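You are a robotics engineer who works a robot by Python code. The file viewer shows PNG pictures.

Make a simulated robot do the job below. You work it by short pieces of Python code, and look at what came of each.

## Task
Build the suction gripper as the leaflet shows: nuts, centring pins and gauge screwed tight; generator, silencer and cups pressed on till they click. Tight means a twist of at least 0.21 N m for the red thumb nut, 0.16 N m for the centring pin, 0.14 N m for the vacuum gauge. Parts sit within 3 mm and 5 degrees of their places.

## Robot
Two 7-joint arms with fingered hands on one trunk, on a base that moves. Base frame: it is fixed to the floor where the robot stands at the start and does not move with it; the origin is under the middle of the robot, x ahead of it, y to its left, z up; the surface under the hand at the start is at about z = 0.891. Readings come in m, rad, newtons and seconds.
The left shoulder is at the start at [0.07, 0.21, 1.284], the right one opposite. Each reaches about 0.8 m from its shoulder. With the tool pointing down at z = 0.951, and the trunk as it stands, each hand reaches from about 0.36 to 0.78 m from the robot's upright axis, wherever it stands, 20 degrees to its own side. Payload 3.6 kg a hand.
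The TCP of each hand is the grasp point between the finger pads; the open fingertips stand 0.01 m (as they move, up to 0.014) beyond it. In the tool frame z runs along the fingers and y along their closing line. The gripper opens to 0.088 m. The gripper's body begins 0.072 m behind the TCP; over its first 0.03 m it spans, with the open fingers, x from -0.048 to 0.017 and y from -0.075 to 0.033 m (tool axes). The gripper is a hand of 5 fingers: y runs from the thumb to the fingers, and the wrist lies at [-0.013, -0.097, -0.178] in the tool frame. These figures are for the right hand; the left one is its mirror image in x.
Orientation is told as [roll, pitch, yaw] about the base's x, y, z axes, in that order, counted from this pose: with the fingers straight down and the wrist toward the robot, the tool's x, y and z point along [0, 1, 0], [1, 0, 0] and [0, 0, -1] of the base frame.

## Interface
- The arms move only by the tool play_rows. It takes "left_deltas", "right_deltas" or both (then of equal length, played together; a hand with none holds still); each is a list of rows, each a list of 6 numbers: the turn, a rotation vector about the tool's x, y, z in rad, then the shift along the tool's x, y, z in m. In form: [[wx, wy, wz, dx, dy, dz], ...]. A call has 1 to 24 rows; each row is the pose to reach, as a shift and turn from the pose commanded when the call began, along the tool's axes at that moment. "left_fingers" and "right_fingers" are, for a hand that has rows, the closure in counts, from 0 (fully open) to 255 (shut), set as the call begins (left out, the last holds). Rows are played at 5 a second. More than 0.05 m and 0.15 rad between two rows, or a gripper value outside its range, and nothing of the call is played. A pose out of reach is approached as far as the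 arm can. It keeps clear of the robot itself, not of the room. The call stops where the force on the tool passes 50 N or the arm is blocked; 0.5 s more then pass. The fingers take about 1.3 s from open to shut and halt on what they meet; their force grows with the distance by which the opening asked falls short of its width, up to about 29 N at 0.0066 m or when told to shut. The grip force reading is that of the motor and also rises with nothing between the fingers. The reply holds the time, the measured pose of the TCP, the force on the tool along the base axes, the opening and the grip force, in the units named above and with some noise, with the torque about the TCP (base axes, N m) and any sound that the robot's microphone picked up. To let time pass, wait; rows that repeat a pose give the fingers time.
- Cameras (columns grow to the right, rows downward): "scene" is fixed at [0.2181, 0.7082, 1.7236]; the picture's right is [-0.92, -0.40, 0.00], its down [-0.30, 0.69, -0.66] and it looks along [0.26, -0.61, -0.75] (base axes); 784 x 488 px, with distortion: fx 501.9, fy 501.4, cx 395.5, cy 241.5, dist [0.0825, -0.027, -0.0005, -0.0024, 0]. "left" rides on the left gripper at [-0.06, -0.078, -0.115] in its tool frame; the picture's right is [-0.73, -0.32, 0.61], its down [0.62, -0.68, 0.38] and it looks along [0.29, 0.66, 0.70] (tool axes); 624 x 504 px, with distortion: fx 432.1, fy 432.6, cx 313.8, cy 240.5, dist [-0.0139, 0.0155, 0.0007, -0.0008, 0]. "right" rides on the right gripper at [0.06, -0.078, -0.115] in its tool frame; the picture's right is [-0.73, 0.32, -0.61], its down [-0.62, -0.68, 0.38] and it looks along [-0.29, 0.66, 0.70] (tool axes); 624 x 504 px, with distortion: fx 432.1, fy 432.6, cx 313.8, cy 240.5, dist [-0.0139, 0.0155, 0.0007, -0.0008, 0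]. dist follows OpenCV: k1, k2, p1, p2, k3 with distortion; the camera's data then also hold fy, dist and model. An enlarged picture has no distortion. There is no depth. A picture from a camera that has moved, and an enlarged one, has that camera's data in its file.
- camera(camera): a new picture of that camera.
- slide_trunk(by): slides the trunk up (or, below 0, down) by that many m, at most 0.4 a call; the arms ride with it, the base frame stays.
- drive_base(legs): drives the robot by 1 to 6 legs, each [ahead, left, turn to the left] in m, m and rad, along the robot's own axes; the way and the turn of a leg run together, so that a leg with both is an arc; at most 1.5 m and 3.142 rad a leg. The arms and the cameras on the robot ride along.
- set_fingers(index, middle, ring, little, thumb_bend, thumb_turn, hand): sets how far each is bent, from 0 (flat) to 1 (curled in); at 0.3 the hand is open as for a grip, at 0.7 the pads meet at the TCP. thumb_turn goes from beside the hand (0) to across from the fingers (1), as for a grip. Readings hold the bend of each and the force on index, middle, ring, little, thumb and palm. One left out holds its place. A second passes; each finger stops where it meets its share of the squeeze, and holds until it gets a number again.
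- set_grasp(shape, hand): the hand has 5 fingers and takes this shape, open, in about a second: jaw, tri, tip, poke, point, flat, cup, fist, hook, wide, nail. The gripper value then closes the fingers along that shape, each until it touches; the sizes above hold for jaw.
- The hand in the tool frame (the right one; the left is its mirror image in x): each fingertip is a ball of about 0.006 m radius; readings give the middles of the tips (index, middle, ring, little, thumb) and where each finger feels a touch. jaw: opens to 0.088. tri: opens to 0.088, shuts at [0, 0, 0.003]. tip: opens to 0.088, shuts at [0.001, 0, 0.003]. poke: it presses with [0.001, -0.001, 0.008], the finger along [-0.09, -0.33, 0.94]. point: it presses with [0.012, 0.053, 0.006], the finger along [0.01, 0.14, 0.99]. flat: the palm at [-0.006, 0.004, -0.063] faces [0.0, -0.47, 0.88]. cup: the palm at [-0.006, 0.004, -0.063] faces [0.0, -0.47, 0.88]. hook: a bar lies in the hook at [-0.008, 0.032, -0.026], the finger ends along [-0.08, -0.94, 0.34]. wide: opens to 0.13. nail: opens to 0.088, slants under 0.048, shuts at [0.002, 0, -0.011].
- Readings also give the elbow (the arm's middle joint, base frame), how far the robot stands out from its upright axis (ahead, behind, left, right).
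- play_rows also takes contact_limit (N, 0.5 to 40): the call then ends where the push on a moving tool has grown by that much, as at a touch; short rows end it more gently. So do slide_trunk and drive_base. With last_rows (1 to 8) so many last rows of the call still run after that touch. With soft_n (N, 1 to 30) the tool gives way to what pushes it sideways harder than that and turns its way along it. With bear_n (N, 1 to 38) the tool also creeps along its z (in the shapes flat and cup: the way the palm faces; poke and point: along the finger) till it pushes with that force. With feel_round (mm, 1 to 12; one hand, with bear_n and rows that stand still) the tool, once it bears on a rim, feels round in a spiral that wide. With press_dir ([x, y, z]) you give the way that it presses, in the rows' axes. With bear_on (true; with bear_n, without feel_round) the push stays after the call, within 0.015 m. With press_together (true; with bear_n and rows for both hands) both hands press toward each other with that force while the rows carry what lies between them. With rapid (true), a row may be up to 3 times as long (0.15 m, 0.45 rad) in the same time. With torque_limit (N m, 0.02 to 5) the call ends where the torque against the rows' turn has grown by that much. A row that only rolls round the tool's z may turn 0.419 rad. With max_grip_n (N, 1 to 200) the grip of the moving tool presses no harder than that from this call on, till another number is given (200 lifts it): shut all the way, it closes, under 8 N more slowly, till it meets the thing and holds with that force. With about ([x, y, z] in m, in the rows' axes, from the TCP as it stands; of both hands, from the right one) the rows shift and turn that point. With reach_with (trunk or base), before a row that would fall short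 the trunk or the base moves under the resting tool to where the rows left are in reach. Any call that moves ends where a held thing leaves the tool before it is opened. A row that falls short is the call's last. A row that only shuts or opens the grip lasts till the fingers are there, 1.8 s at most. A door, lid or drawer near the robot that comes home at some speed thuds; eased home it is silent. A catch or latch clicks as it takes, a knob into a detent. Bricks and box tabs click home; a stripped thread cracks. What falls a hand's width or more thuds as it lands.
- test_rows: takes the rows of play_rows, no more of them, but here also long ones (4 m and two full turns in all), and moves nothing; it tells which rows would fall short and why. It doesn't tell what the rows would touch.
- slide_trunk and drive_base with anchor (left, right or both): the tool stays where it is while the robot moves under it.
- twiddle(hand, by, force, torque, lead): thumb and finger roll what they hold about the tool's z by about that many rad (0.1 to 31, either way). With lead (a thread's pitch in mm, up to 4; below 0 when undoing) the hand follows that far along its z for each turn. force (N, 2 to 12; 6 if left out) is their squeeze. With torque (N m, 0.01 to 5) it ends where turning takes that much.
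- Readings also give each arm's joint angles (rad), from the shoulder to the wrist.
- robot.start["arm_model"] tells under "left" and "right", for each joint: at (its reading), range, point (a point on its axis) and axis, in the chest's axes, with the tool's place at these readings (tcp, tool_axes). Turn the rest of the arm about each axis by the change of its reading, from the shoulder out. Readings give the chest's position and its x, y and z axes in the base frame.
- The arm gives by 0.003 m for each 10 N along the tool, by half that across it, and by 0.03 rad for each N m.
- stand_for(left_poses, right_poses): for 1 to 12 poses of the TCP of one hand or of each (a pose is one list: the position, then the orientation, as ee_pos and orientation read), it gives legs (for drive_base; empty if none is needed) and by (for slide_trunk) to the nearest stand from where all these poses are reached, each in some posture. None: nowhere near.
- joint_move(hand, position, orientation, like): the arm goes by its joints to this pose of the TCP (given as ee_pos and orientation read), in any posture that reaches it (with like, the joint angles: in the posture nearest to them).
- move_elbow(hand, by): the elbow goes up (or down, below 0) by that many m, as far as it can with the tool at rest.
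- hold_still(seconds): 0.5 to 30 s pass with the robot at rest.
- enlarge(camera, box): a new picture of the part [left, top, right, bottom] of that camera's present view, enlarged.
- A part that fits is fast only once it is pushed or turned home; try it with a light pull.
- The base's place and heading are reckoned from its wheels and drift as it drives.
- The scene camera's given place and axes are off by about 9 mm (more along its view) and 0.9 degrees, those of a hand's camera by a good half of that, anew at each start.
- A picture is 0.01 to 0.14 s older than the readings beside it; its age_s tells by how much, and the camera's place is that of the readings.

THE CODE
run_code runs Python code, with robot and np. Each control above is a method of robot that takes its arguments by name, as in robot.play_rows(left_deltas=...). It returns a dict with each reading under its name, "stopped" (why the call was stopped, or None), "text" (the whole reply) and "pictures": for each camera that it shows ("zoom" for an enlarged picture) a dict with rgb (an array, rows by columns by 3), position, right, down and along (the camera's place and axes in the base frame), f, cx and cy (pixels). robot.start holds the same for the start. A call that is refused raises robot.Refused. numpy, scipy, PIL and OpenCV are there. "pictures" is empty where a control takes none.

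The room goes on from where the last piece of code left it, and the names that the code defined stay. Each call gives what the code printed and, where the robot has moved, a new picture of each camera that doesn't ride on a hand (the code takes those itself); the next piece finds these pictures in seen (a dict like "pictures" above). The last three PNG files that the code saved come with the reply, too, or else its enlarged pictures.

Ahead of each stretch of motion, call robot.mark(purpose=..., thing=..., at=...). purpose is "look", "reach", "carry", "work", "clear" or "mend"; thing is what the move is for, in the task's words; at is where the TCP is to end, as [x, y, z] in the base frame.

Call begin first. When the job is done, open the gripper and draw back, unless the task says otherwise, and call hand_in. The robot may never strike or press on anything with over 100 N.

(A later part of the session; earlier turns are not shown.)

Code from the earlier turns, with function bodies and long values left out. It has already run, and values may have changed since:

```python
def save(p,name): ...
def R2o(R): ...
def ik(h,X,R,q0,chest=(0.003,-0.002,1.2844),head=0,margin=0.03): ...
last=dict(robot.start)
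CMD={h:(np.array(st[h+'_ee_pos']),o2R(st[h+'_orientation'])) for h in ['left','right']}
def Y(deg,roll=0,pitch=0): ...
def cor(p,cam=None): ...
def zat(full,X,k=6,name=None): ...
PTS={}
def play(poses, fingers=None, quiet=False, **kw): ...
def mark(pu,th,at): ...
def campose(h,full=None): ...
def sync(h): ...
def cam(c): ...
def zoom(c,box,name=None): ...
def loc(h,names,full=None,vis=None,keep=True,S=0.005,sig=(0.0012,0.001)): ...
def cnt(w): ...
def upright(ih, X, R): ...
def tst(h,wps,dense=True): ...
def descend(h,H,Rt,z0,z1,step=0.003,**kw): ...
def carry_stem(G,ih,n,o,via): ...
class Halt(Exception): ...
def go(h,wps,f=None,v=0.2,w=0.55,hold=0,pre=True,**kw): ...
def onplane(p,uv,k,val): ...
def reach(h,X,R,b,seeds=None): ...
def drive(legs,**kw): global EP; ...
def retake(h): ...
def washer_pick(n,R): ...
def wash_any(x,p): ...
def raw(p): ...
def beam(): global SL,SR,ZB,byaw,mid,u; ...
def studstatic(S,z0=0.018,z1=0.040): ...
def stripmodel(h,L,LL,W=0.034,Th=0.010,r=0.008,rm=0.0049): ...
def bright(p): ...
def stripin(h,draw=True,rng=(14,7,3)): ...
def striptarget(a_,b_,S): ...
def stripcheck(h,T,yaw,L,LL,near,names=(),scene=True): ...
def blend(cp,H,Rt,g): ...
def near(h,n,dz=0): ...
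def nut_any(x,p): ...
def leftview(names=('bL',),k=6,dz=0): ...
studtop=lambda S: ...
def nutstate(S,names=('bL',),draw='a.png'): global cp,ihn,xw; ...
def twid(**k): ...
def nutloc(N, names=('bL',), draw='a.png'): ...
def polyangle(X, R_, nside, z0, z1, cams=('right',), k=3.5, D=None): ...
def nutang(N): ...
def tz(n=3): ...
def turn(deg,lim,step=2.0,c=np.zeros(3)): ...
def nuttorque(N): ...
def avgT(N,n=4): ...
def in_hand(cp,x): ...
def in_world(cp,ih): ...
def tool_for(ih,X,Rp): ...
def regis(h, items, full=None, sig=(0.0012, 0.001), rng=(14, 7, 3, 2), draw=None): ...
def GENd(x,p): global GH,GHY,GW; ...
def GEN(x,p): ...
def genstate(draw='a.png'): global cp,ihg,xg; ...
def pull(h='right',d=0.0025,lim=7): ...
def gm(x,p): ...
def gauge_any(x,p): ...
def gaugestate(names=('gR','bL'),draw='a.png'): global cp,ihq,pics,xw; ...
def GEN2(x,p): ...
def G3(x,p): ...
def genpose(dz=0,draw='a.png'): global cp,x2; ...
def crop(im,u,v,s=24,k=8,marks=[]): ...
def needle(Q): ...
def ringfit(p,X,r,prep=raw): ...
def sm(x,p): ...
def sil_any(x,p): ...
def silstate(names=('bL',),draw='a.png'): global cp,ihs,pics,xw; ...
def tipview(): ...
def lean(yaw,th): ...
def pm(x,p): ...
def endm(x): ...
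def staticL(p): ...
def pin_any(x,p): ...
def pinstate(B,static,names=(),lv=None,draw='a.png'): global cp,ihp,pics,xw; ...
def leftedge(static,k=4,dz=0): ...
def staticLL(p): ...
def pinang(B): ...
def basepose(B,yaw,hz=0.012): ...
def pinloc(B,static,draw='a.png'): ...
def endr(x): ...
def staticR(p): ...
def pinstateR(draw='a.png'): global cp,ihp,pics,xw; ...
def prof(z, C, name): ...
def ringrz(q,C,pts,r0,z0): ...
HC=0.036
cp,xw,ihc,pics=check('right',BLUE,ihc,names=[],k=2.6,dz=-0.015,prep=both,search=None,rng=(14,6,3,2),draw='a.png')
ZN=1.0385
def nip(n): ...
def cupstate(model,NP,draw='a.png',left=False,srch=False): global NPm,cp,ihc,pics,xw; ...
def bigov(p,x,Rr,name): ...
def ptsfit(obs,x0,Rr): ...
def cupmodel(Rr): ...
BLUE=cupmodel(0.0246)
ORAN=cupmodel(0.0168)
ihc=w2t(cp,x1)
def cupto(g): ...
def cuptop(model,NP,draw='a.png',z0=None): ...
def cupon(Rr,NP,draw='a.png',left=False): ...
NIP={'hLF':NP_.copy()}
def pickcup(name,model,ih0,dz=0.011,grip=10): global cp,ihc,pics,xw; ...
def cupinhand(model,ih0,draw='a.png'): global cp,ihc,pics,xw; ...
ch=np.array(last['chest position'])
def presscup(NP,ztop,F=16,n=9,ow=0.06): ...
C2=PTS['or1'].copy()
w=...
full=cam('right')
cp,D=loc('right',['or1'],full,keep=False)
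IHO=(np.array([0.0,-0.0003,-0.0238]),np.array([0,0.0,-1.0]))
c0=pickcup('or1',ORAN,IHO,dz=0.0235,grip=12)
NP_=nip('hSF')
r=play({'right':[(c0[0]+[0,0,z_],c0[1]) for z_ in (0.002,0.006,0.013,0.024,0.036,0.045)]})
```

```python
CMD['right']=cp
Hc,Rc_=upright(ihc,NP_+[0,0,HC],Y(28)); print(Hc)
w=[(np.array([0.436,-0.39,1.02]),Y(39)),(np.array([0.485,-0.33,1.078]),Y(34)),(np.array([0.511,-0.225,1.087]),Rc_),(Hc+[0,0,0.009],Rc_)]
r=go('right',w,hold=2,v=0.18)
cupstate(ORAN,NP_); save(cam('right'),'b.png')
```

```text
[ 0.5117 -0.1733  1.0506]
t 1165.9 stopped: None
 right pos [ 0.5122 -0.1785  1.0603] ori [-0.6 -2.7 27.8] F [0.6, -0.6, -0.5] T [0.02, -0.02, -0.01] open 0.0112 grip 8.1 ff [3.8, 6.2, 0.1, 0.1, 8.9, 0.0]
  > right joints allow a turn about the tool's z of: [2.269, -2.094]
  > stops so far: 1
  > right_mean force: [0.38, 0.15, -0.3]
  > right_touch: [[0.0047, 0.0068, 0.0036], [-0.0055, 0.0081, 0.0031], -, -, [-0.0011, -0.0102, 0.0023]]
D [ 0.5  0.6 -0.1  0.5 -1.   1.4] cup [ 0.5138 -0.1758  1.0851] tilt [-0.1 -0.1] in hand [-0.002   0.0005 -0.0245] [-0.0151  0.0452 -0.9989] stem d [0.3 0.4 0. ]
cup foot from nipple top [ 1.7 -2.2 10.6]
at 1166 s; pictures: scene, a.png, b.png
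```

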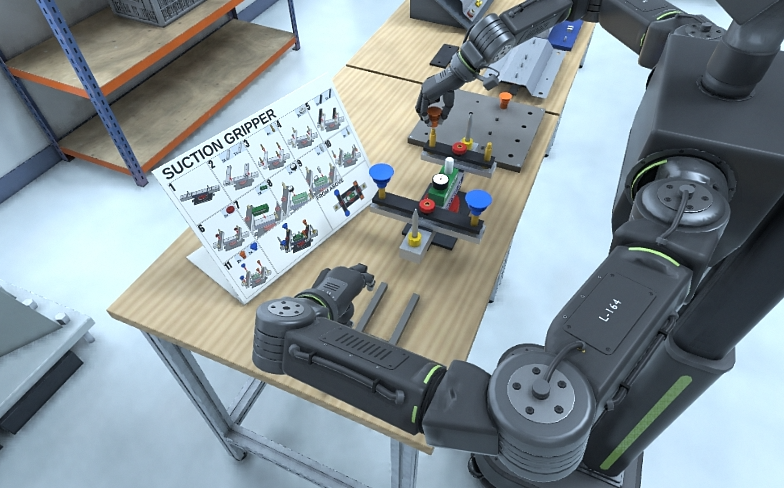

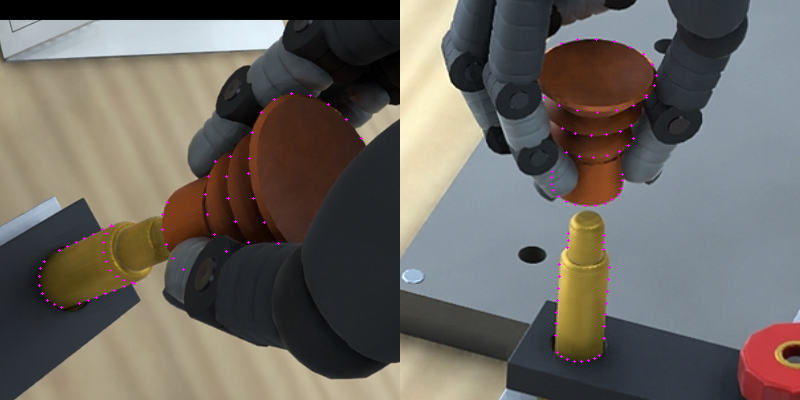

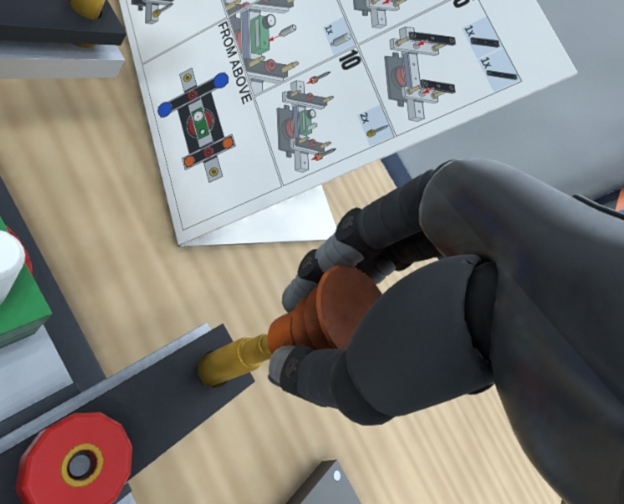

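```python
H,Rt,z0=cupto(0.72)
r=play({'right':[(H+[0,0,z_],Rt) for z_ in (0.0085,0.006,0.0035,0.0035,0.0035)]})
NP_=NPm.copy(); cupstate(ORAN,NP_)
```

```text
t 1167.0 stopped: None
 right pos [ 0.5106 -0.1772  1.053 ] ori [-0.6 -2.7 27.8] F [-0.2, -0.5, -0.9] T [-0.01, 0.0, 0.0] open 0.0112 grip 8.4 ff [3.7, 6.2, 0.1, 0.0, 9.0, 0.0]
  > right joints allow a turn about the tool's z of: [2.269, -2.094]
  > stops so far: 1
  > right_mean force: [0.24, 0.13, -0.01]
  > right_touch: [[0.005, 0.0074, 0.0027], [-0.005, 0.0083, 0.0026], -, -, [-0.001, -0.0108, 0.0019]]
D [ 0.6  0.6 -0.   0.8 -1.3  1.1] cup [ 0.5129 -0.175   1.0784] tilt [-0.1 -0.1] in hand [-0.0019  0.0005 -0.0246] [-0.0147  0.0457 -0.9989] stem d [-0.  0.  0.]
cup foot from nipple top [ 0.7 -1.4  3.9]
at 1167 s; pictures: scene, a.png
```

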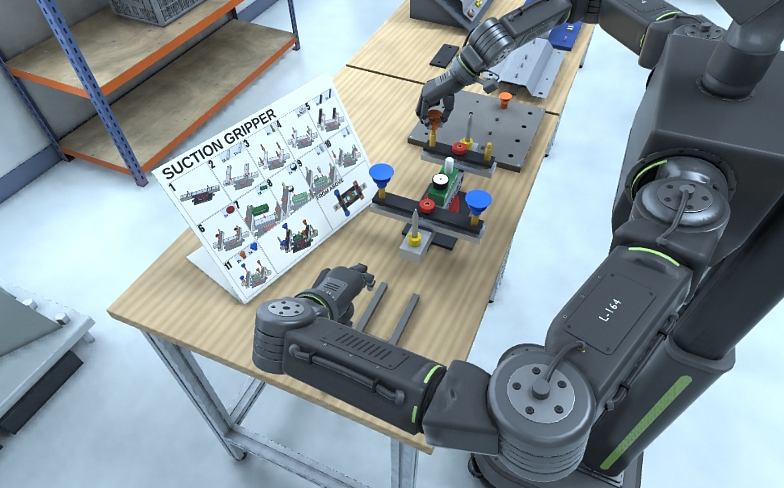

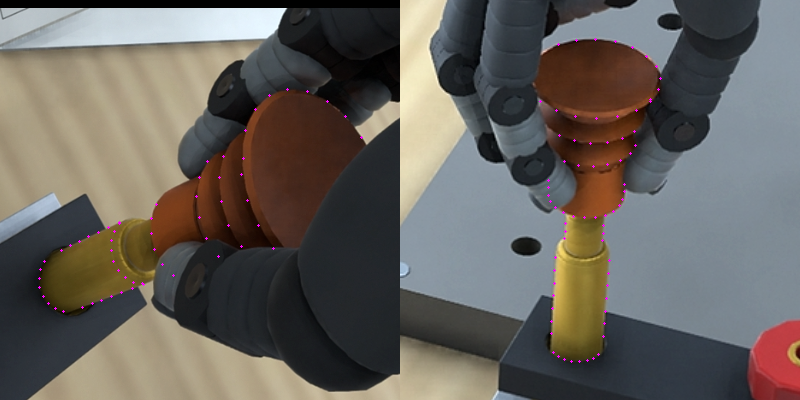

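```python
H,Rt,z0=cupto(0.68)
r=descend('right',H,Rt,z0,-0.006,step=0.0015,contact_limit=3)
cupstate(ORAN,NP_)
```

```text
t 1169.0 stopped: stopped in row 7 (right hand): the force on the tool changed by as much as was asked; the commanded pose now lies on the row's line, as far along as the tool got
 right pos [ 0.5108 -0.1765  1.0457] ori [-0.6 -2.7 27.8] F [0.2, 0.2, 0.0] T [0.0, 0.02, -0.01] open 0.0101 grip 11.6 ff [4.9, 7.4, 0.0, 0.0, 11.4, 0.0]
  > right joints allow a turn about the tool's z of: [2.269, -2.094]
  > stops so far: 1
  > stopped in row 7 (right hand): the force on the tool changed by as much as was asked; the commanded pose now lies on the row's line, as far along as the tool got
  > right_touch: [[0.0061, 0.0065, 0.0027], [-0.0063, 0.0085, 0.0031], -, -, [-0.0007, -0.0094, 0.0026]]
D [ 0.6  0.7 -0.   1.2 -1.2  0.6] cup [ 0.5126 -0.1737  1.0722] tilt [ 0.8 -0.1] in hand [-0.0018  0.0009 -0.0248] [-0.0216  0.0575 -0.9981] stem d [-0. -0.  0.]
cup foot from nipple top [-0.  -0.1 -2.3]
at 1169 s; pictures: scene, a.png
```

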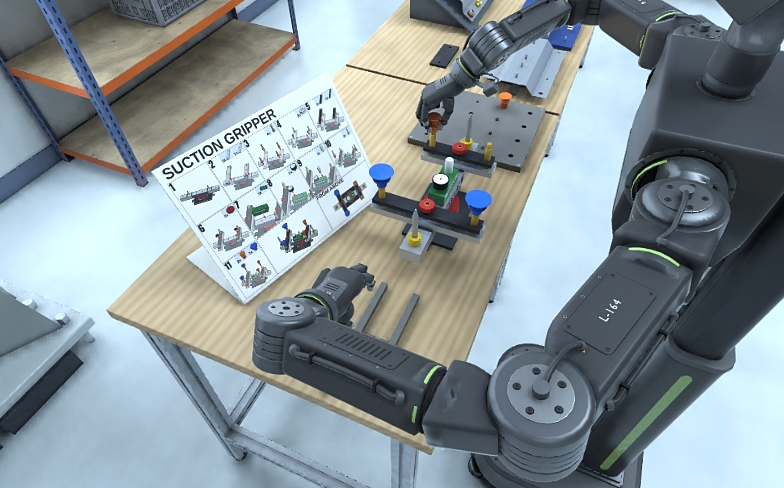

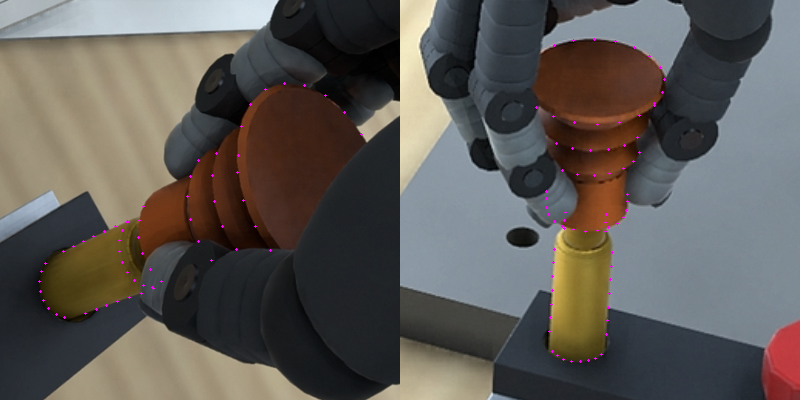

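```python
mark('work','orange cup',cp[0]-[0,0,0.009])
r=play({'right':[CMD['right']]*7},bear_n=15,max_grip_n=24)
cupstate(ORAN,NP_)
```

```text
t 1170.9 stopped: None
 right pos [ 0.5085 -0.1736  1.0375] ori [-0.7 -3.  28.1] F [-5.4, 5.2, 8.5] T [0.02, 0.01, 0.0] open 0.0089 grip 23.7 ff [16.7, 20.1, 2.9, 0.0, 23.2, 0.1]
  > right joints allow a turn about the tool's z of: [2.443, -2.094]
  > stops so far: 1
  > right_mean force: [-2.91, 2.17, 7.14]
  > right_touch: [[0.0029, 0.0048, 0.0016], [-0.0084, 0.0097, 0.0027], [-0.0233, 0.0041, -0.034], -, [0.0023, -0.0058, 0.0022]]
D [ 0.3  0.1  0.1  0.7 -0.8  0.7] cup [ 0.5116 -0.1734  1.0617] tilt [ 1.9 -0.2] in hand [-0.0044 -0.0002 -0.0243] [-0.0322  0.0777 -0.9965] stem d [ 0.2 -0.1  0. ]
cup foot from nipple top [ -2.    0.3 -12.8]
at 1171 s; pictures: scene, a.png
```

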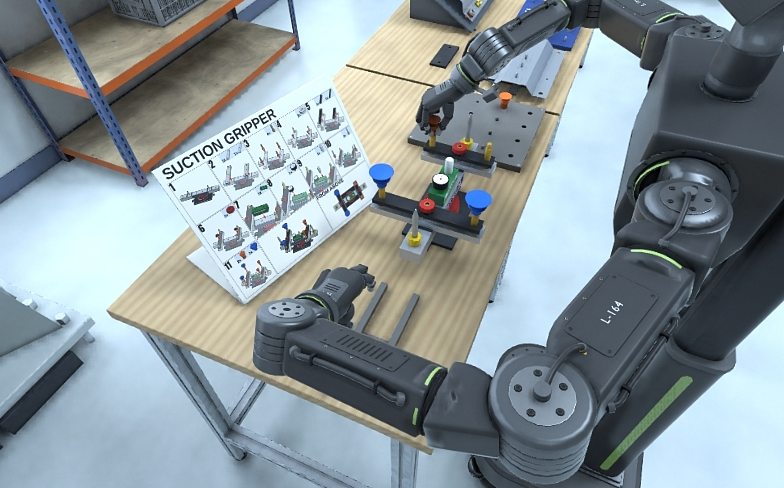

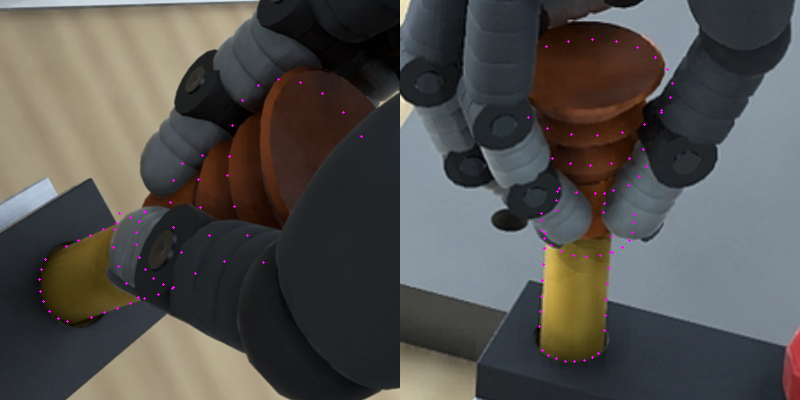

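```python
zs=cor(zat(cam('scene'),NP_+[0,0,0.005],13)); full=cam('right'); zr=cor(zat(full,NP_+[0,0,0.005],2.4)); 
x=np.r_[NP_[:2],1.0665,0,0]
bigov(zr,x,0.0168,'a.png'); bigov(zs,x,0.0168,'b.png'); z=zat(cam('left'),NP_+[0,0,0.01],8,'c.png')
```

```text
at 1171 s; pictures: a.png, b.png, c.png
```

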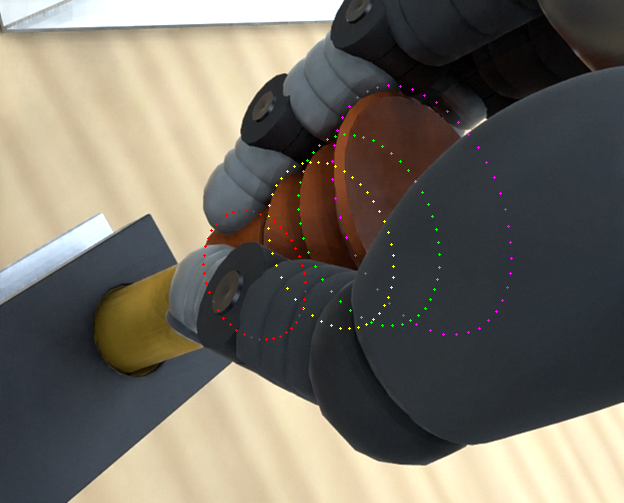

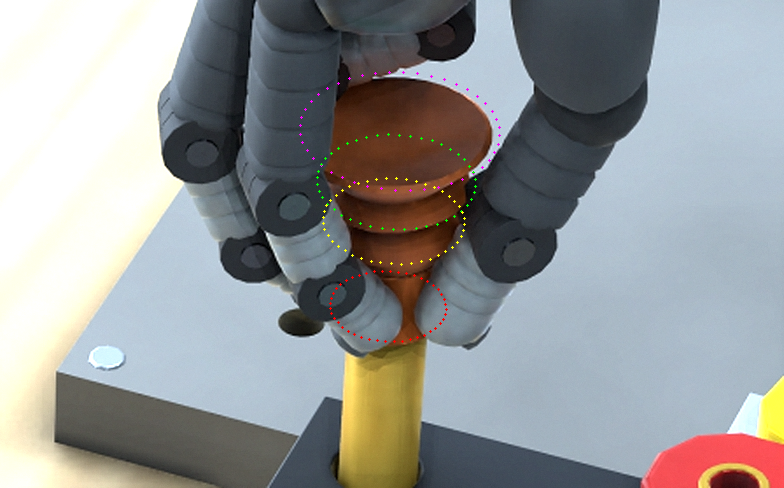

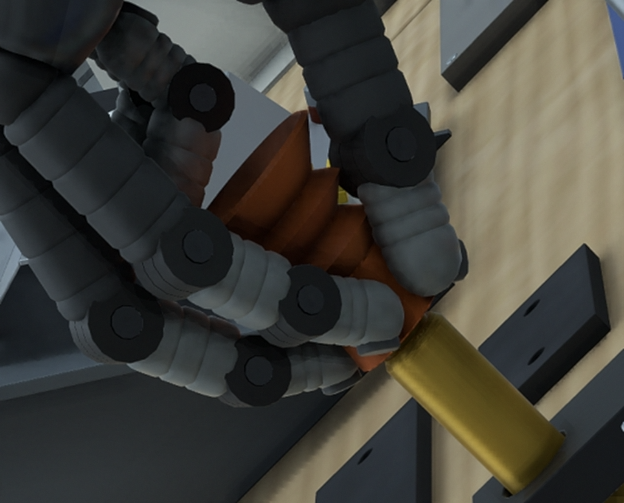

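```python
c0=sync('right')
r=play({'right':[(c0[0]+[0,0,0.002],c0[1]),(c0[0]+[0,0,0.004],c0[1])]},fingers={'right':cnt(0.048)},max_grip_n=12)
c0=sync('right'); R=Y(28); A=np.r_[NP_[:2],1.0655+0.015]-R@np.array([0.001,0.001,0])
go('right',[(A,R)],v=0.07,hold=1)
x=cupon(0.0168,NP_,draw='b.png'); print(campose('right')[0]-A)
```

```text
t 1171.9 stopped: None
 right pos [ 0.5101 -0.1769  1.0362] ori [-0.7 -2.6 27.8] F [0.9, 0.1, -0.5] T [0.03, -0.01, 0.01] open 0.0206 grip 0.0 ff [0.1, 0.0, 0.0, 0.0, 0.0, 0.0]
  > right joints allow a turn about the tool's z of: [2.269, -2.094]
  > stops so far: 1
t 1173.4 stopped: None
 right pos [ 0.5106 -0.1804  1.0807] ori [ 0.2  0.1 27.8] F [0.6, -0.7, 0.1] T [-0.01, 0.0, 0.0] open 0.0469 grip 0.1 ff [0.0, 0.0, 0.0, 0.1, 0.0, 0.2]
  > right joints allow a turn about the tool's z of: [2.094, -1.745]
  > stops so far: 1
cup top [ 0.5135 -0.174   1.0651] tilt [ 2.3 -1. ]
[-0.0005 -0.0009 -0.0005]
at 1173 s; pictures: scene, b.png
```

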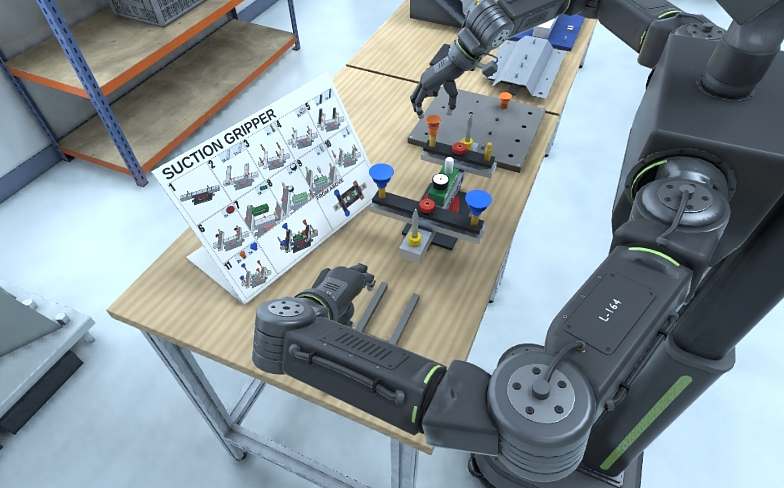

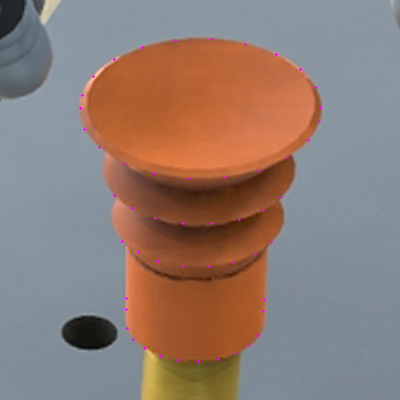

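```python
A2=A+[0,0.0012,0]
play({'right':[(A2,R)]*2+[(A2-[0,0,0.002],R)]},fingers={'right':250},max_grip_n=12,quiet=True)
r=play({'right':[(A2-[0,0,z_],R) for z_ in (0.004,0.006)]},quiet=True); print([l for l in r['text'].split('\n') if 'heard' in l])
r=play({'right':[CMD['right']]*8},bear_n=16)
cuptop(0.0168,NP_)
```

```text
[]
t 1177.7 stopped: None
 right pos [ 0.5112 -0.1784  1.0721] ori [ 0.1 -0.1 27.8] F [-0.9, -0.6, 14.3] T [-0.03, 0.09, -0.01] open 0.0029 grip 0.1 ff [3.2, 2.7, 0.0, 0.0, 9.2, 0.0]
  > right joints allow a turn about the tool's z of: [2.094, -1.92]
  > heard: snap
  > stops so far: 1
  > right_mean force: [-1.06, -0.59, 13.46]
  > right_touch: [[0.0042, 0.0079, 0.0097], [-0.0115, 0.0051, 0.0097], -, -, [0.0027, -0.0095, 0.0098]]
cup top z [1.0626, 1.0627, 1.0695]
at 1178 s; pictures: scene, a.png
```

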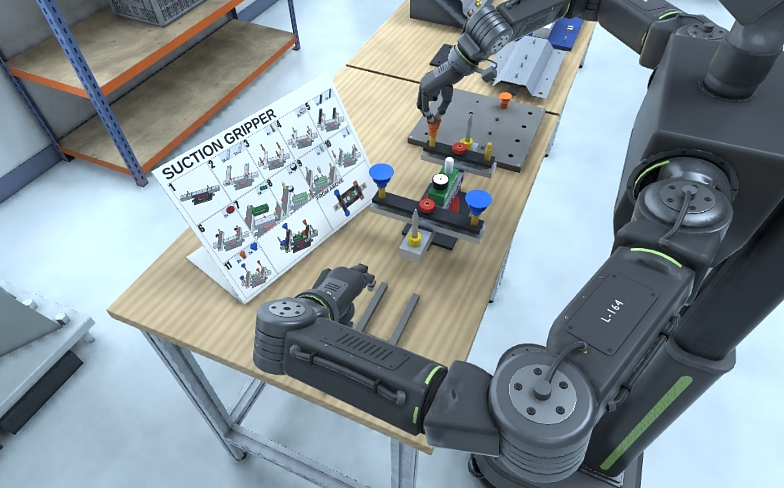

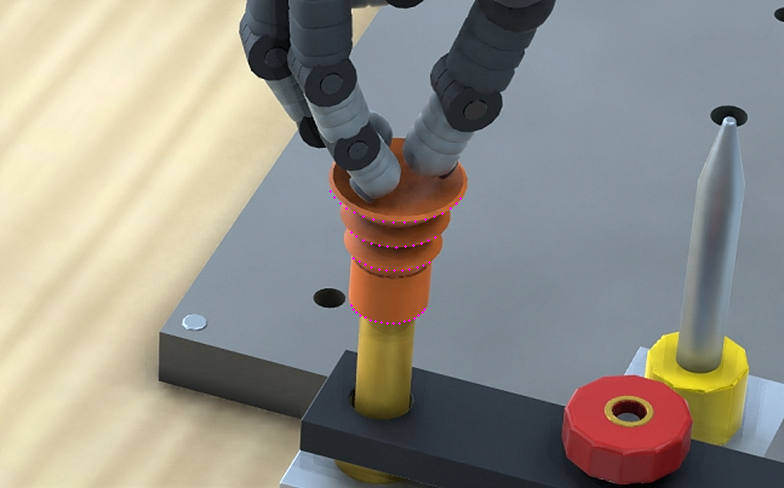

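```python
NIP['hSF']=NP_.copy()
c0=sync('right')
mark('clear','orange cup',c0[0]+[0,0,0.02])
r=play({'right':[(c0[0]+[0,0,z_],c0[1]) for z_ in (0.005,0.014,0.022)]},quiet=True); print([l for l in r['text'].split('\n') if 'heard' in l])
c0=sync('right'); C2=PTS['or2'].copy()
mark('reach','orange cup',C2+[0,0,-0.0235])
w=[(np.array([0.51,-0.23,1.098]),Y(30)),(np.array([0.485,-0.36,1.07]),Y(34)),(C2+[0.008,0.02,0.065],Y(39)),(C2+[0,0,0.022],Y(40))]
r=go('right',w,f=cnt(0.048),hold=2)
full=cam('right'); cp,D=loc('right',['or2'],full,keep=False)
cupon(0.0168,NIP['hSF'],draw='b.png')
c0=pickcup('or2',ORAN,IHO,dz=0.0225,grip=11)
NP_=nip('hSN')
mark('carry','orange cup',NP_+[0,0,0.008])
r=play({'right':[(c0[0]+[0,0,z_],c0[1]) for z_ in (0.002,0.006,0.013,0.024,0.036,0.045)]})
cupinhand(ORAN,(np.array([-0.001,0.0006,-0.023]),np.array([-0.01,0.04,-0.999])))
```

```text
[]
t 1182.2 stopped: None
 right pos [ 0.4264 -0.5329  0.9561] ori [ 0.   0.1 39.9] F [0.7, -0.4, -0.3] T [0.0, -0.01, 0.01] open 0.0466 grip 0.1 ff [0.1, 0.0, 0.2, 0.1, 0.1, 0.0]
  > right joints allow a turn about the tool's z of: [0.349, -0.873]
  > stops so far: 1
  > right_mean force: [0.16, 0.34, -0.14]
r or2 d [-2.2  0.1] r 16.76 res 0.04  | 
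loc right 1 D [ 0.1  0.4 -0.1  1.6 -0.5  0.3] res 1.6 tool [ 0.4306 -0.5275  0.9558] [-0.11  0.19 40.11]
cup top [ 0.5122 -0.1738  1.0629] tilt [ 0.1 -0.5]
r or2 d [-0.  -0.3] r 17.02 res 0.05  | 
loc right 1 D [ 0.1 -0.  -0.  -0.1 -0.3  0.1] res 0.3 tool [ 0.4279 -0.5268  0.9144] [-0.17  0.11 40.28]
cup in tool [ 0.     -0.0008 -0.0207]
t 1186.5 stopped: None
 right pos [ 0.4261 -0.5311  0.9145] ori [ 0.   0.1 39.9] F [0.2, 0.3, 0.0] T [0.0, 0.0, -0.01] open 0.0145 grip 8.5 ff [3.3, 4.3, 0.0, 0.0, 7.2, 0.0]
  > right joints allow a turn about the tool's z of: [0.349, -0.873]
  > stops so far: 1
  > right_mean force: [0.16, -0.06, 0.12]
  > right_touch: [[0.0055, 0.0073, 0.0028], [-0.0064, 0.0072, 0.0033], -, -, [0.0002, -0.0095, 0.0018]]
t 1188.3 stopped: None
 right pos [ 0.425  -0.5295  0.9586] ori [ 0.   0.1 39.9] F [0.8, -0.2, -0.9] T [-0.01, 0.0, -0.01] open 0.0146 grip 7.8 ff [3.1, 4.4, 0.0, 0.1, 7.2, 0.0]
  > right joints allow a turn about the tool's z of: [0.349, -0.698]
  > stops so far: 1
  > right_touch: [[0.005, 0.0075, 0.003], [-0.0074, 0.0069, 0.0028], -, -, [-0.0002, -0.0102, 0.002]]
D [ 0.2  0.3 -0.   1.  -0.3  0.9] part [ 0.4285 -0.5268  0.981 ] tilt [ 3.8 -1.1] in hand [-0.0015  0.0004 -0.0222] [-0.061   0.0353 -0.9975]
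at 1188 s; pictures: scene, b.png, a.png
```

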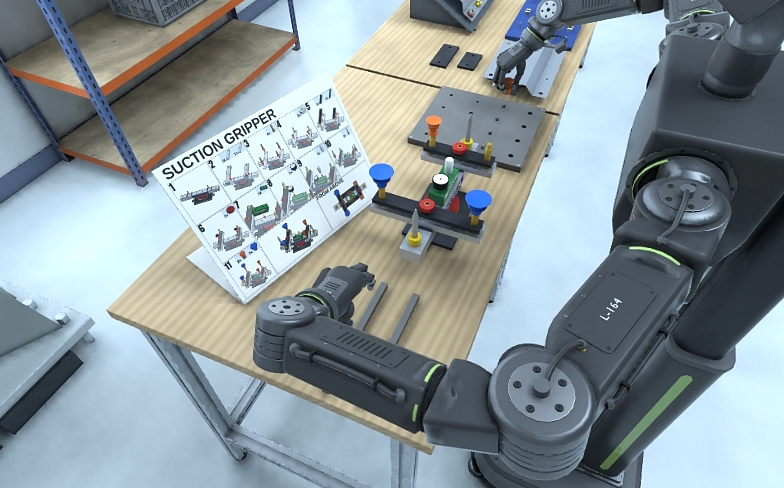

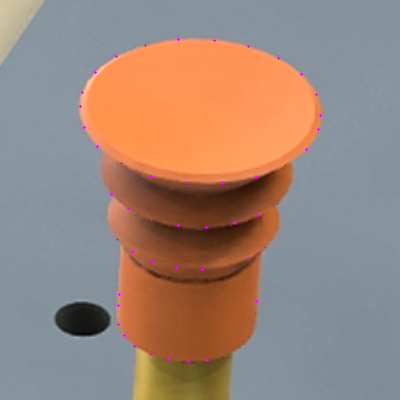

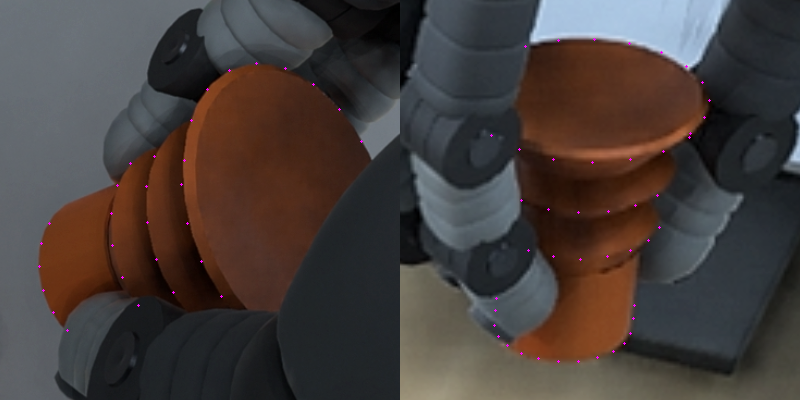

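```python
CMD['right']=cp
Hc,Rc_=upright(ihc,NP_+[0,0,HC],Y(66)); print(Hc)
w=[(np.array([0.424,-0.505,1.02]),Y(42)),(np.array([0.408,-0.385,1.078]),Y(53)),(np.array([0.39,-0.245,1.088]),Rc_),(Hc+[0,0,0.009],Rc_)]
q=np.array(last['right_joint angles']); q4=[]
for X,R in w: q,e=ik('right',X,R,q,chest=ch); q4.append(q[3])
t=tst('right',w+[(Hc-[0,0,0.015],Rc_)]); print(np.round(q4,2),t); assert max(q4)<2.44 and 'every' in t
r=go('right',w,hold=2,v=0.18)
cupstate(ORAN,NP_,left=True)
```

```text
[ 0.3824 -0.1744  1.0522]
[1.63 2.01 2.31 2.4 ] every row is in reach
t 1192.2 stopped: None
 right pos [ 0.3799 -0.1783  1.0627] ori [-3.5 -2.2 65.8] F [0.0, -0.7, 0.1] T [0.04, 0.0, 0.0] open 0.0130 grip 7.4 ff [2.5, 5.8, 0.1, 0.0, 7.3, 0.1]
  > right joints allow a turn about the tool's z of: [0.175, -3.316]
  > stops so far: 1
  > right_mean force: [0.06, 0.11, -0.02]
  > right_touch: [[0.005, 0.0084, 0.0014], [-0.0066, 0.0071, 0.003], -, -, [-0.0017, -0.0096, 0.0015]]
D [ 0.1  1.  -0.4  1.   0.   1.1] cup [ 0.3827 -0.1755  1.0858] tilt [1.6 0.7] in hand [-0.0022  0.0001 -0.0229] [-0.0834  0.0591 -0.9948] stem d [-0.   0.6  0. ]
cup foot from nipple top [-0.7 -1.7 11.3]
at 1192 s; pictures: scene, a.png
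```

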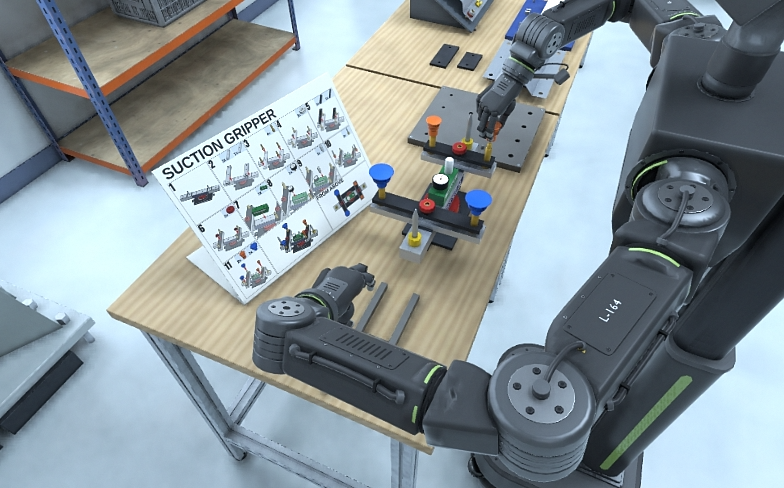

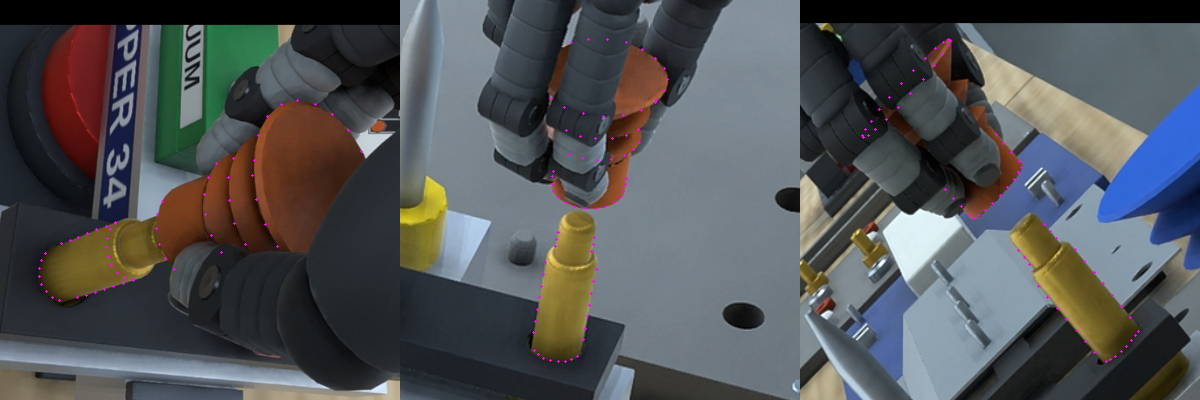

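```python
H,Rt,z0=cupto(0.75)
r=go('right',[(H+[0,0,0.0035],Rt)],hold=2,v=0.02)
NP_=NPm.copy(); cupstate(ORAN,NP_,left=True)
```

```text
t 1193.4 stopped: None
 right pos [ 0.3802 -0.1774  1.0534] ori [-4.6 -3.5 66.1] F [0.3, -0.1, -0.5] T [-0.01, -0.03, -0.04] open 0.0130 grip 7.9 ff [2.5, 5.8, 0.1, 0.0, 7.2, 0.0]
  > right joints allow a turn about the tool's z of: [0.175, -3.316]
  > stops so far: 1
  > right_mean force: [-0.45, -0.39, -0.45]
  > right_touch: [[0.0053, 0.0078, 0.0014], [-0.0057, 0.0079, 0.0029], -, -, [-0.0009, -0.0099, 0.0009]]
D [ 0.1  0.7 -0.3  1.   0.   1.1] cup [ 0.3829 -0.1739  1.077 ] tilt [0. 0.] in hand [-0.0023  0.0002 -0.0228] [-0.0831  0.0602 -0.9947] stem d [-0.   0.2  0. ]
cup foot from nipple top [0.5 0.1 2.5]
at 1193 s; pictures: scene, a.png
```

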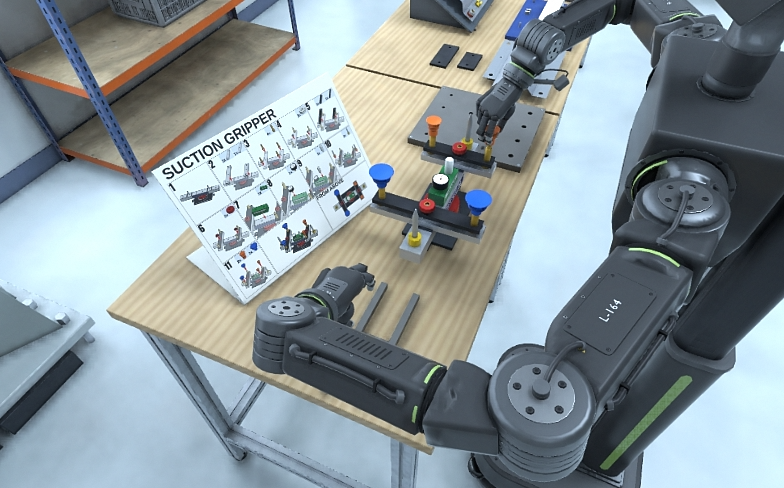

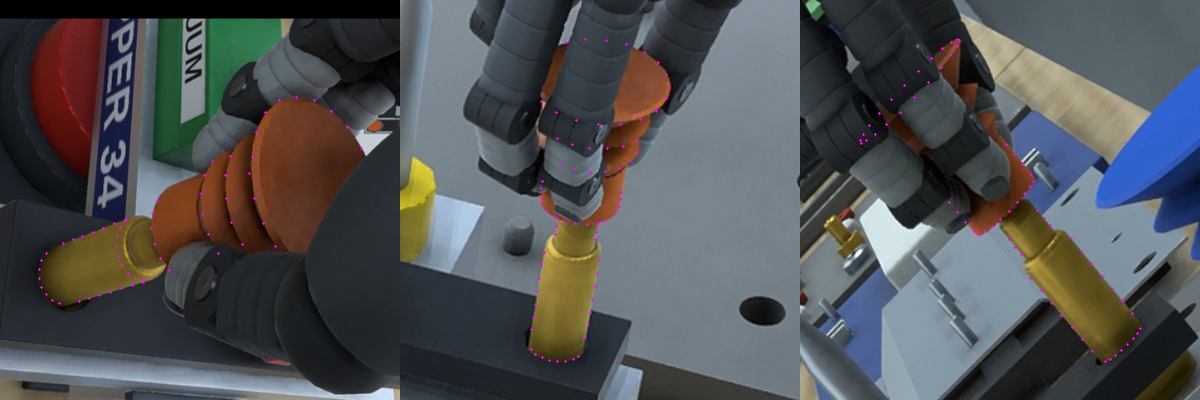

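```python
CMD['right']=cp
r=descend('right',cp[0]-[0.0002,0,0.0025],cp[1],0.0025,-0.005,step=0.0015,contact_limit=3)
cupstate(ORAN,NP_,left=True,draw='b.png')
assert xw[2]<1.0732
mark('work','orange cup',cp[0]-[0,0,0.003])
c0=CMD['right']
r=play({'right':[(c0[0]-[0,0,z_],c0[1]) for z_ in (0.0015,0.003,0.0045,0.0055,0.0055)]},max_grip_n=12)
cupstate(ORAN,NP_,left=True)
```

```text
t 1195.5 stopped: stopped in row 6 (right hand): the force on the tool changed by as much as was asked; the commanded pose now lies on the row's line, as far along as the tool got
 right pos [ 0.3802 -0.1785  1.0479] ori [-4.6 -3.5 66.1] F [-1.0, -1.1, 0.9] T [-0.02, 0.04, -0.03] open 0.0135 grip 11.0 ff [2.7, 6.3, 0.0, 0.0, 9.9, 0.1]
  > right joints allow a turn about the tool's z of: [0.175, -3.316]
  > stops so far: 1
  > stopped in row 6 (right hand): the force on the tool changed by as much as was asked; the commanded pose now lies on the row's line, as far along as the tool got
  > right_touch: [[0.0048, 0.0074, 0.0029], [-0.0073, 0.0072, 0.0016], -, -, [0.0002, -0.0103, 0.0025]]
D [-0.1  0.7 -0.4  0.5  0.7  1. ] cup [ 0.3817 -0.1742  1.0723] tilt [-1.3  0.4] in hand [-0.0017 -0.0001 -0.0235] [-0.0589  0.0584 -0.9966] stem d [0.  0.3 0. ]
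cup foot from nipple top [ 0.1 -0.5 -2.2]
t 1196.6 stopped: None
 right pos [ 0.3791 -0.1778  1.0439] ori [-4.7 -3.6 66.1] F [-1.1, -0.4, 5.4] T [-0.01, -0.05, 0.01] open 0.0143 grip 12.0 ff [3.6, 8.6, 0.1, 0.1, 12.0, 0.1]
  > right joints allow a turn about the tool's z of: [0.175, -3.491]
  > stops so far: 1
  > right_touch: [[0.0057, 0.007, 0.0025], [-0.006, 0.008, 0.0029], -, -, [-0.0012, -0.0103, 0.0028]]
D [ 0.   0.6 -0.3  0.9 -0.   0.7] cup [ 0.3825 -0.175   1.0693] tilt [ 0.1 -0.8] in hand [-0.0026 -0.0006 -0.0249] [-0.0918  0.0483 -0.9946] stem d [0.1 0.2 0. ]
cup foot from nipple top [-0.  -0.5 -5.2]
at 1197 s; pictures: scene, b.png, a.png
```

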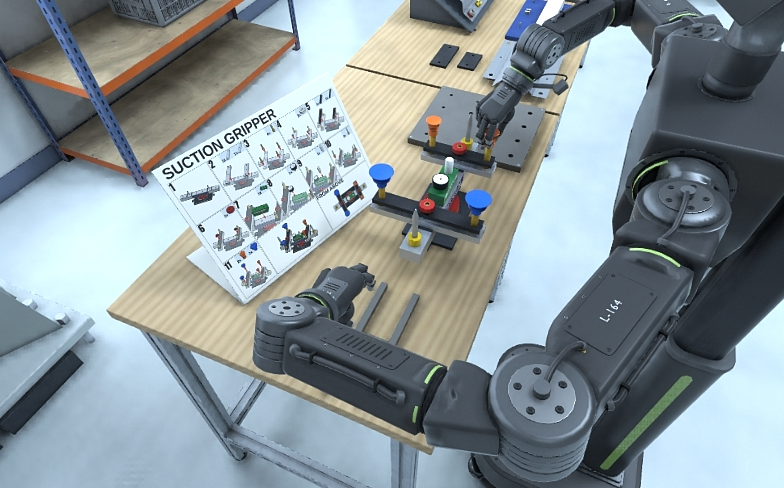

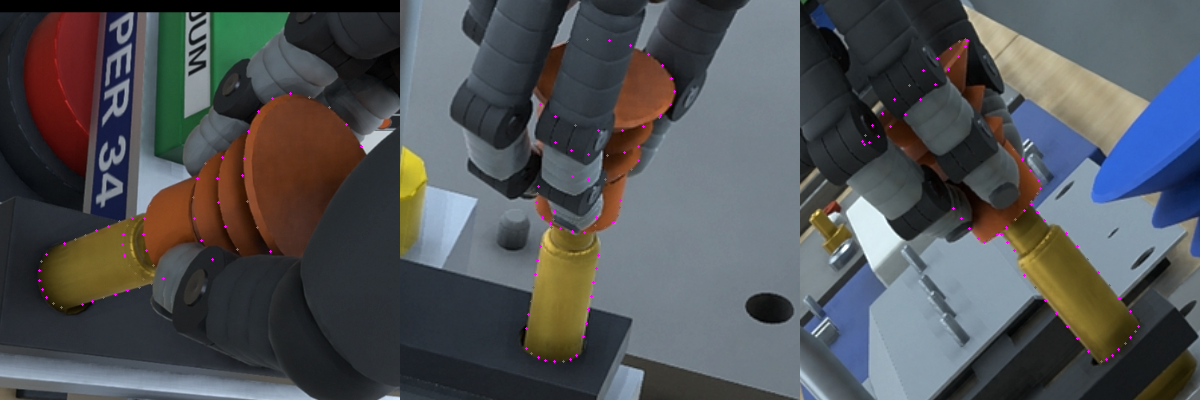

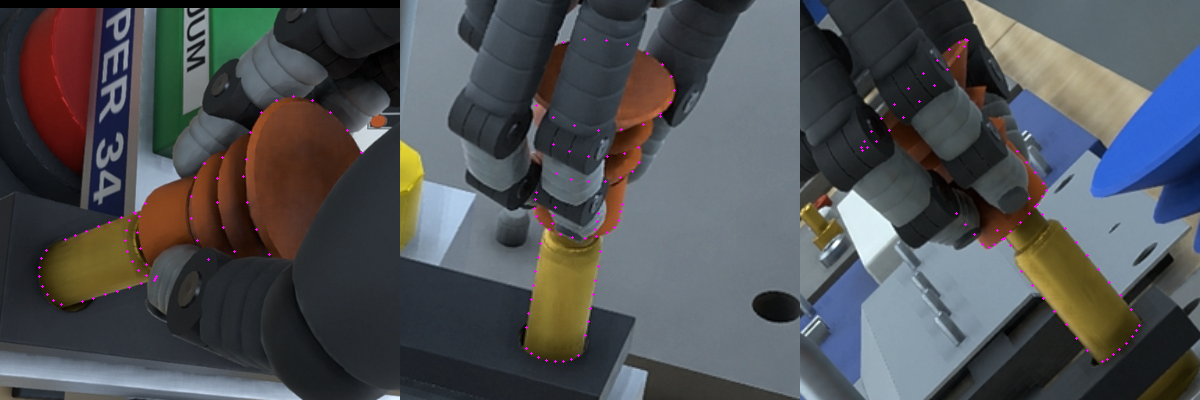

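```python
NP_=np.array([0.3825,-0.1745,ZN])
CMD['right']=cp; c0=cp
r=play({'right':[(c0[0]+[0,0,0.001],c0[1]),(c0[0]+[0,0,0.002],c0[1]),(c0[0]+[0,0,0.002],c0[1])]},fingers={'right':cnt(0.048)},quiet=True)
R=Y(66); A=np.r_[NP_[:2],xw[2]+0.015]
go('right',[(A,R)],v=0.07,hold=1,quiet=True)
e=A-campose('right')[0]; print('off',e); x=cupon(0.0168,NP_,draw='b.png')
A2=A+np.r_[0.6*e[:2],0]
play({'right':[(A2,R)]*2+[(A2-[0,0,0.002],R)]},fingers={'right':250},max_grip_n=12,quiet=True)
r=play({'right':[(A2-[0,0,z_],R) for z_ in (0.004,0.006)]},quiet=True); print([l for l in r['text'].split('\n') if 'heard' in l])
r=play({'right':[CMD['right']]*10},bear_n=16)
cuptop(0.0168,NP_)
```

```text
off [0.0019 0.0012 0.0026]
cup top [ 0.3827 -0.1697  1.0682] tilt [0.5 9. ]
[]
t 1204.0 stopped: None
 right pos [ 0.3811 -0.1785  1.0716] ori [-0.2 -0.2 65.7] F [0.0, 0.2, 18.7] T [-0.02, -0.02, -0.01] open 0.0000 grip 0.2 ff [7.7, 2.2, 0.1, 0.1, 9.6, 0.1]
  > right joints allow a turn about the tool's z of: [0.349, -2.967]
  > heard: snap
  > stops so far: 1
  > right_mean force: [-0.45, 0.71, 11.45]
  > right_touch: [[0.0045, 0.0074, 0.0097], [-0.0113, 0.0036, 0.0104], -, -, [0.0029, -0.0085, 0.0102]]
cup top z [1.0623, 1.0624, 1.069]
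at 1205 s; pictures: scene, b.png, a.png
```

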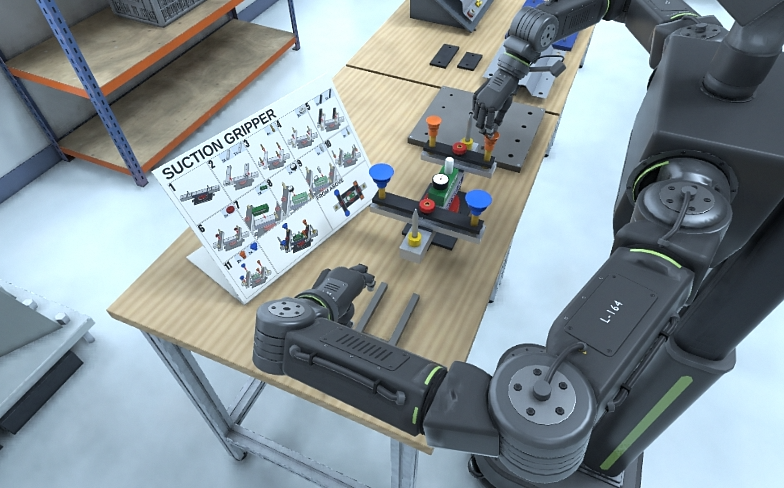

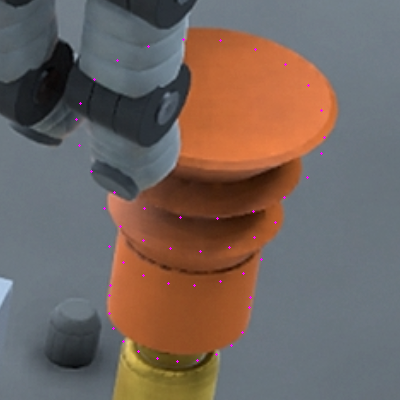

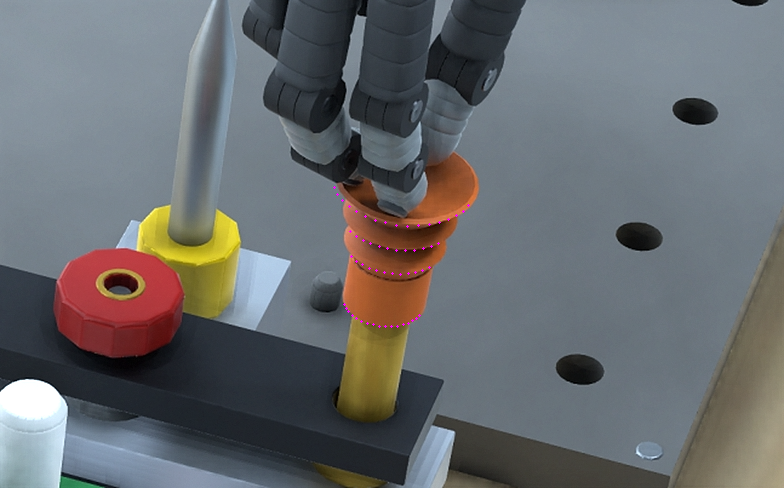

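```python
NIP['hSN']=NP_.copy()
c0=sync('right'); E=np.array([0.40,-0.42,1.13])
mark('clear','suction gripper',E)
r=play({'right':[(c0[0]+[0,0,z_],c0[1]) for z_ in (0.005,0.014,0.024)]},quiet=True); print([l for l in r['text'].split('\n') if 'heard' in l])
r=go('right',[(np.array([0.388,-0.23,1.125]),Y(66)),(E,Y(62))],f=0,hold=1,max_grip_n=200)
for n,Rr in (('hLF',0.0246),('hLN',0.0246),('hSF',0.0168),('hSN',0.0168)): print(n,end=' '); cupon(Rr,NIP[n],draw=None)
zs=zoom('scene',[352,105,512,275],'a.png')
z=zoom('left',[0,120,420,460],'b.png'); save(cam('right'),'c.png')
```

```text
[]
t 1208.7 stopped: None
 right pos [ 0.4005 -0.4271  1.1211] ori [ 0.4  0.2 62.2] F [-0.5, -0.8, 0.1] T [0.03, -0.02, 0.01] open 0.0816 grip 0.0 ff [0.0, 0.0, 0.0, 0.1, 0.0, 0.0]
  > right joints allow a turn about the tool's z of: [1.571, -0.175]
  > stops so far: 1
hLF cup top [0.5477 0.0268 1.0635] tilt [-0.1 -0.2]
hLN cup top [0.3484 0.0244 1.0635] tilt [-0.3 -0.4]
hSF cup top [ 0.5122 -0.1738  1.0629] tilt [ 0.1 -0.5]
hSN cup top [ 0.3824 -0.1748  1.0625] tilt [-0.1 -0.6]
at 1211 s; pictures: scene, a.png, b.png, c.png
```

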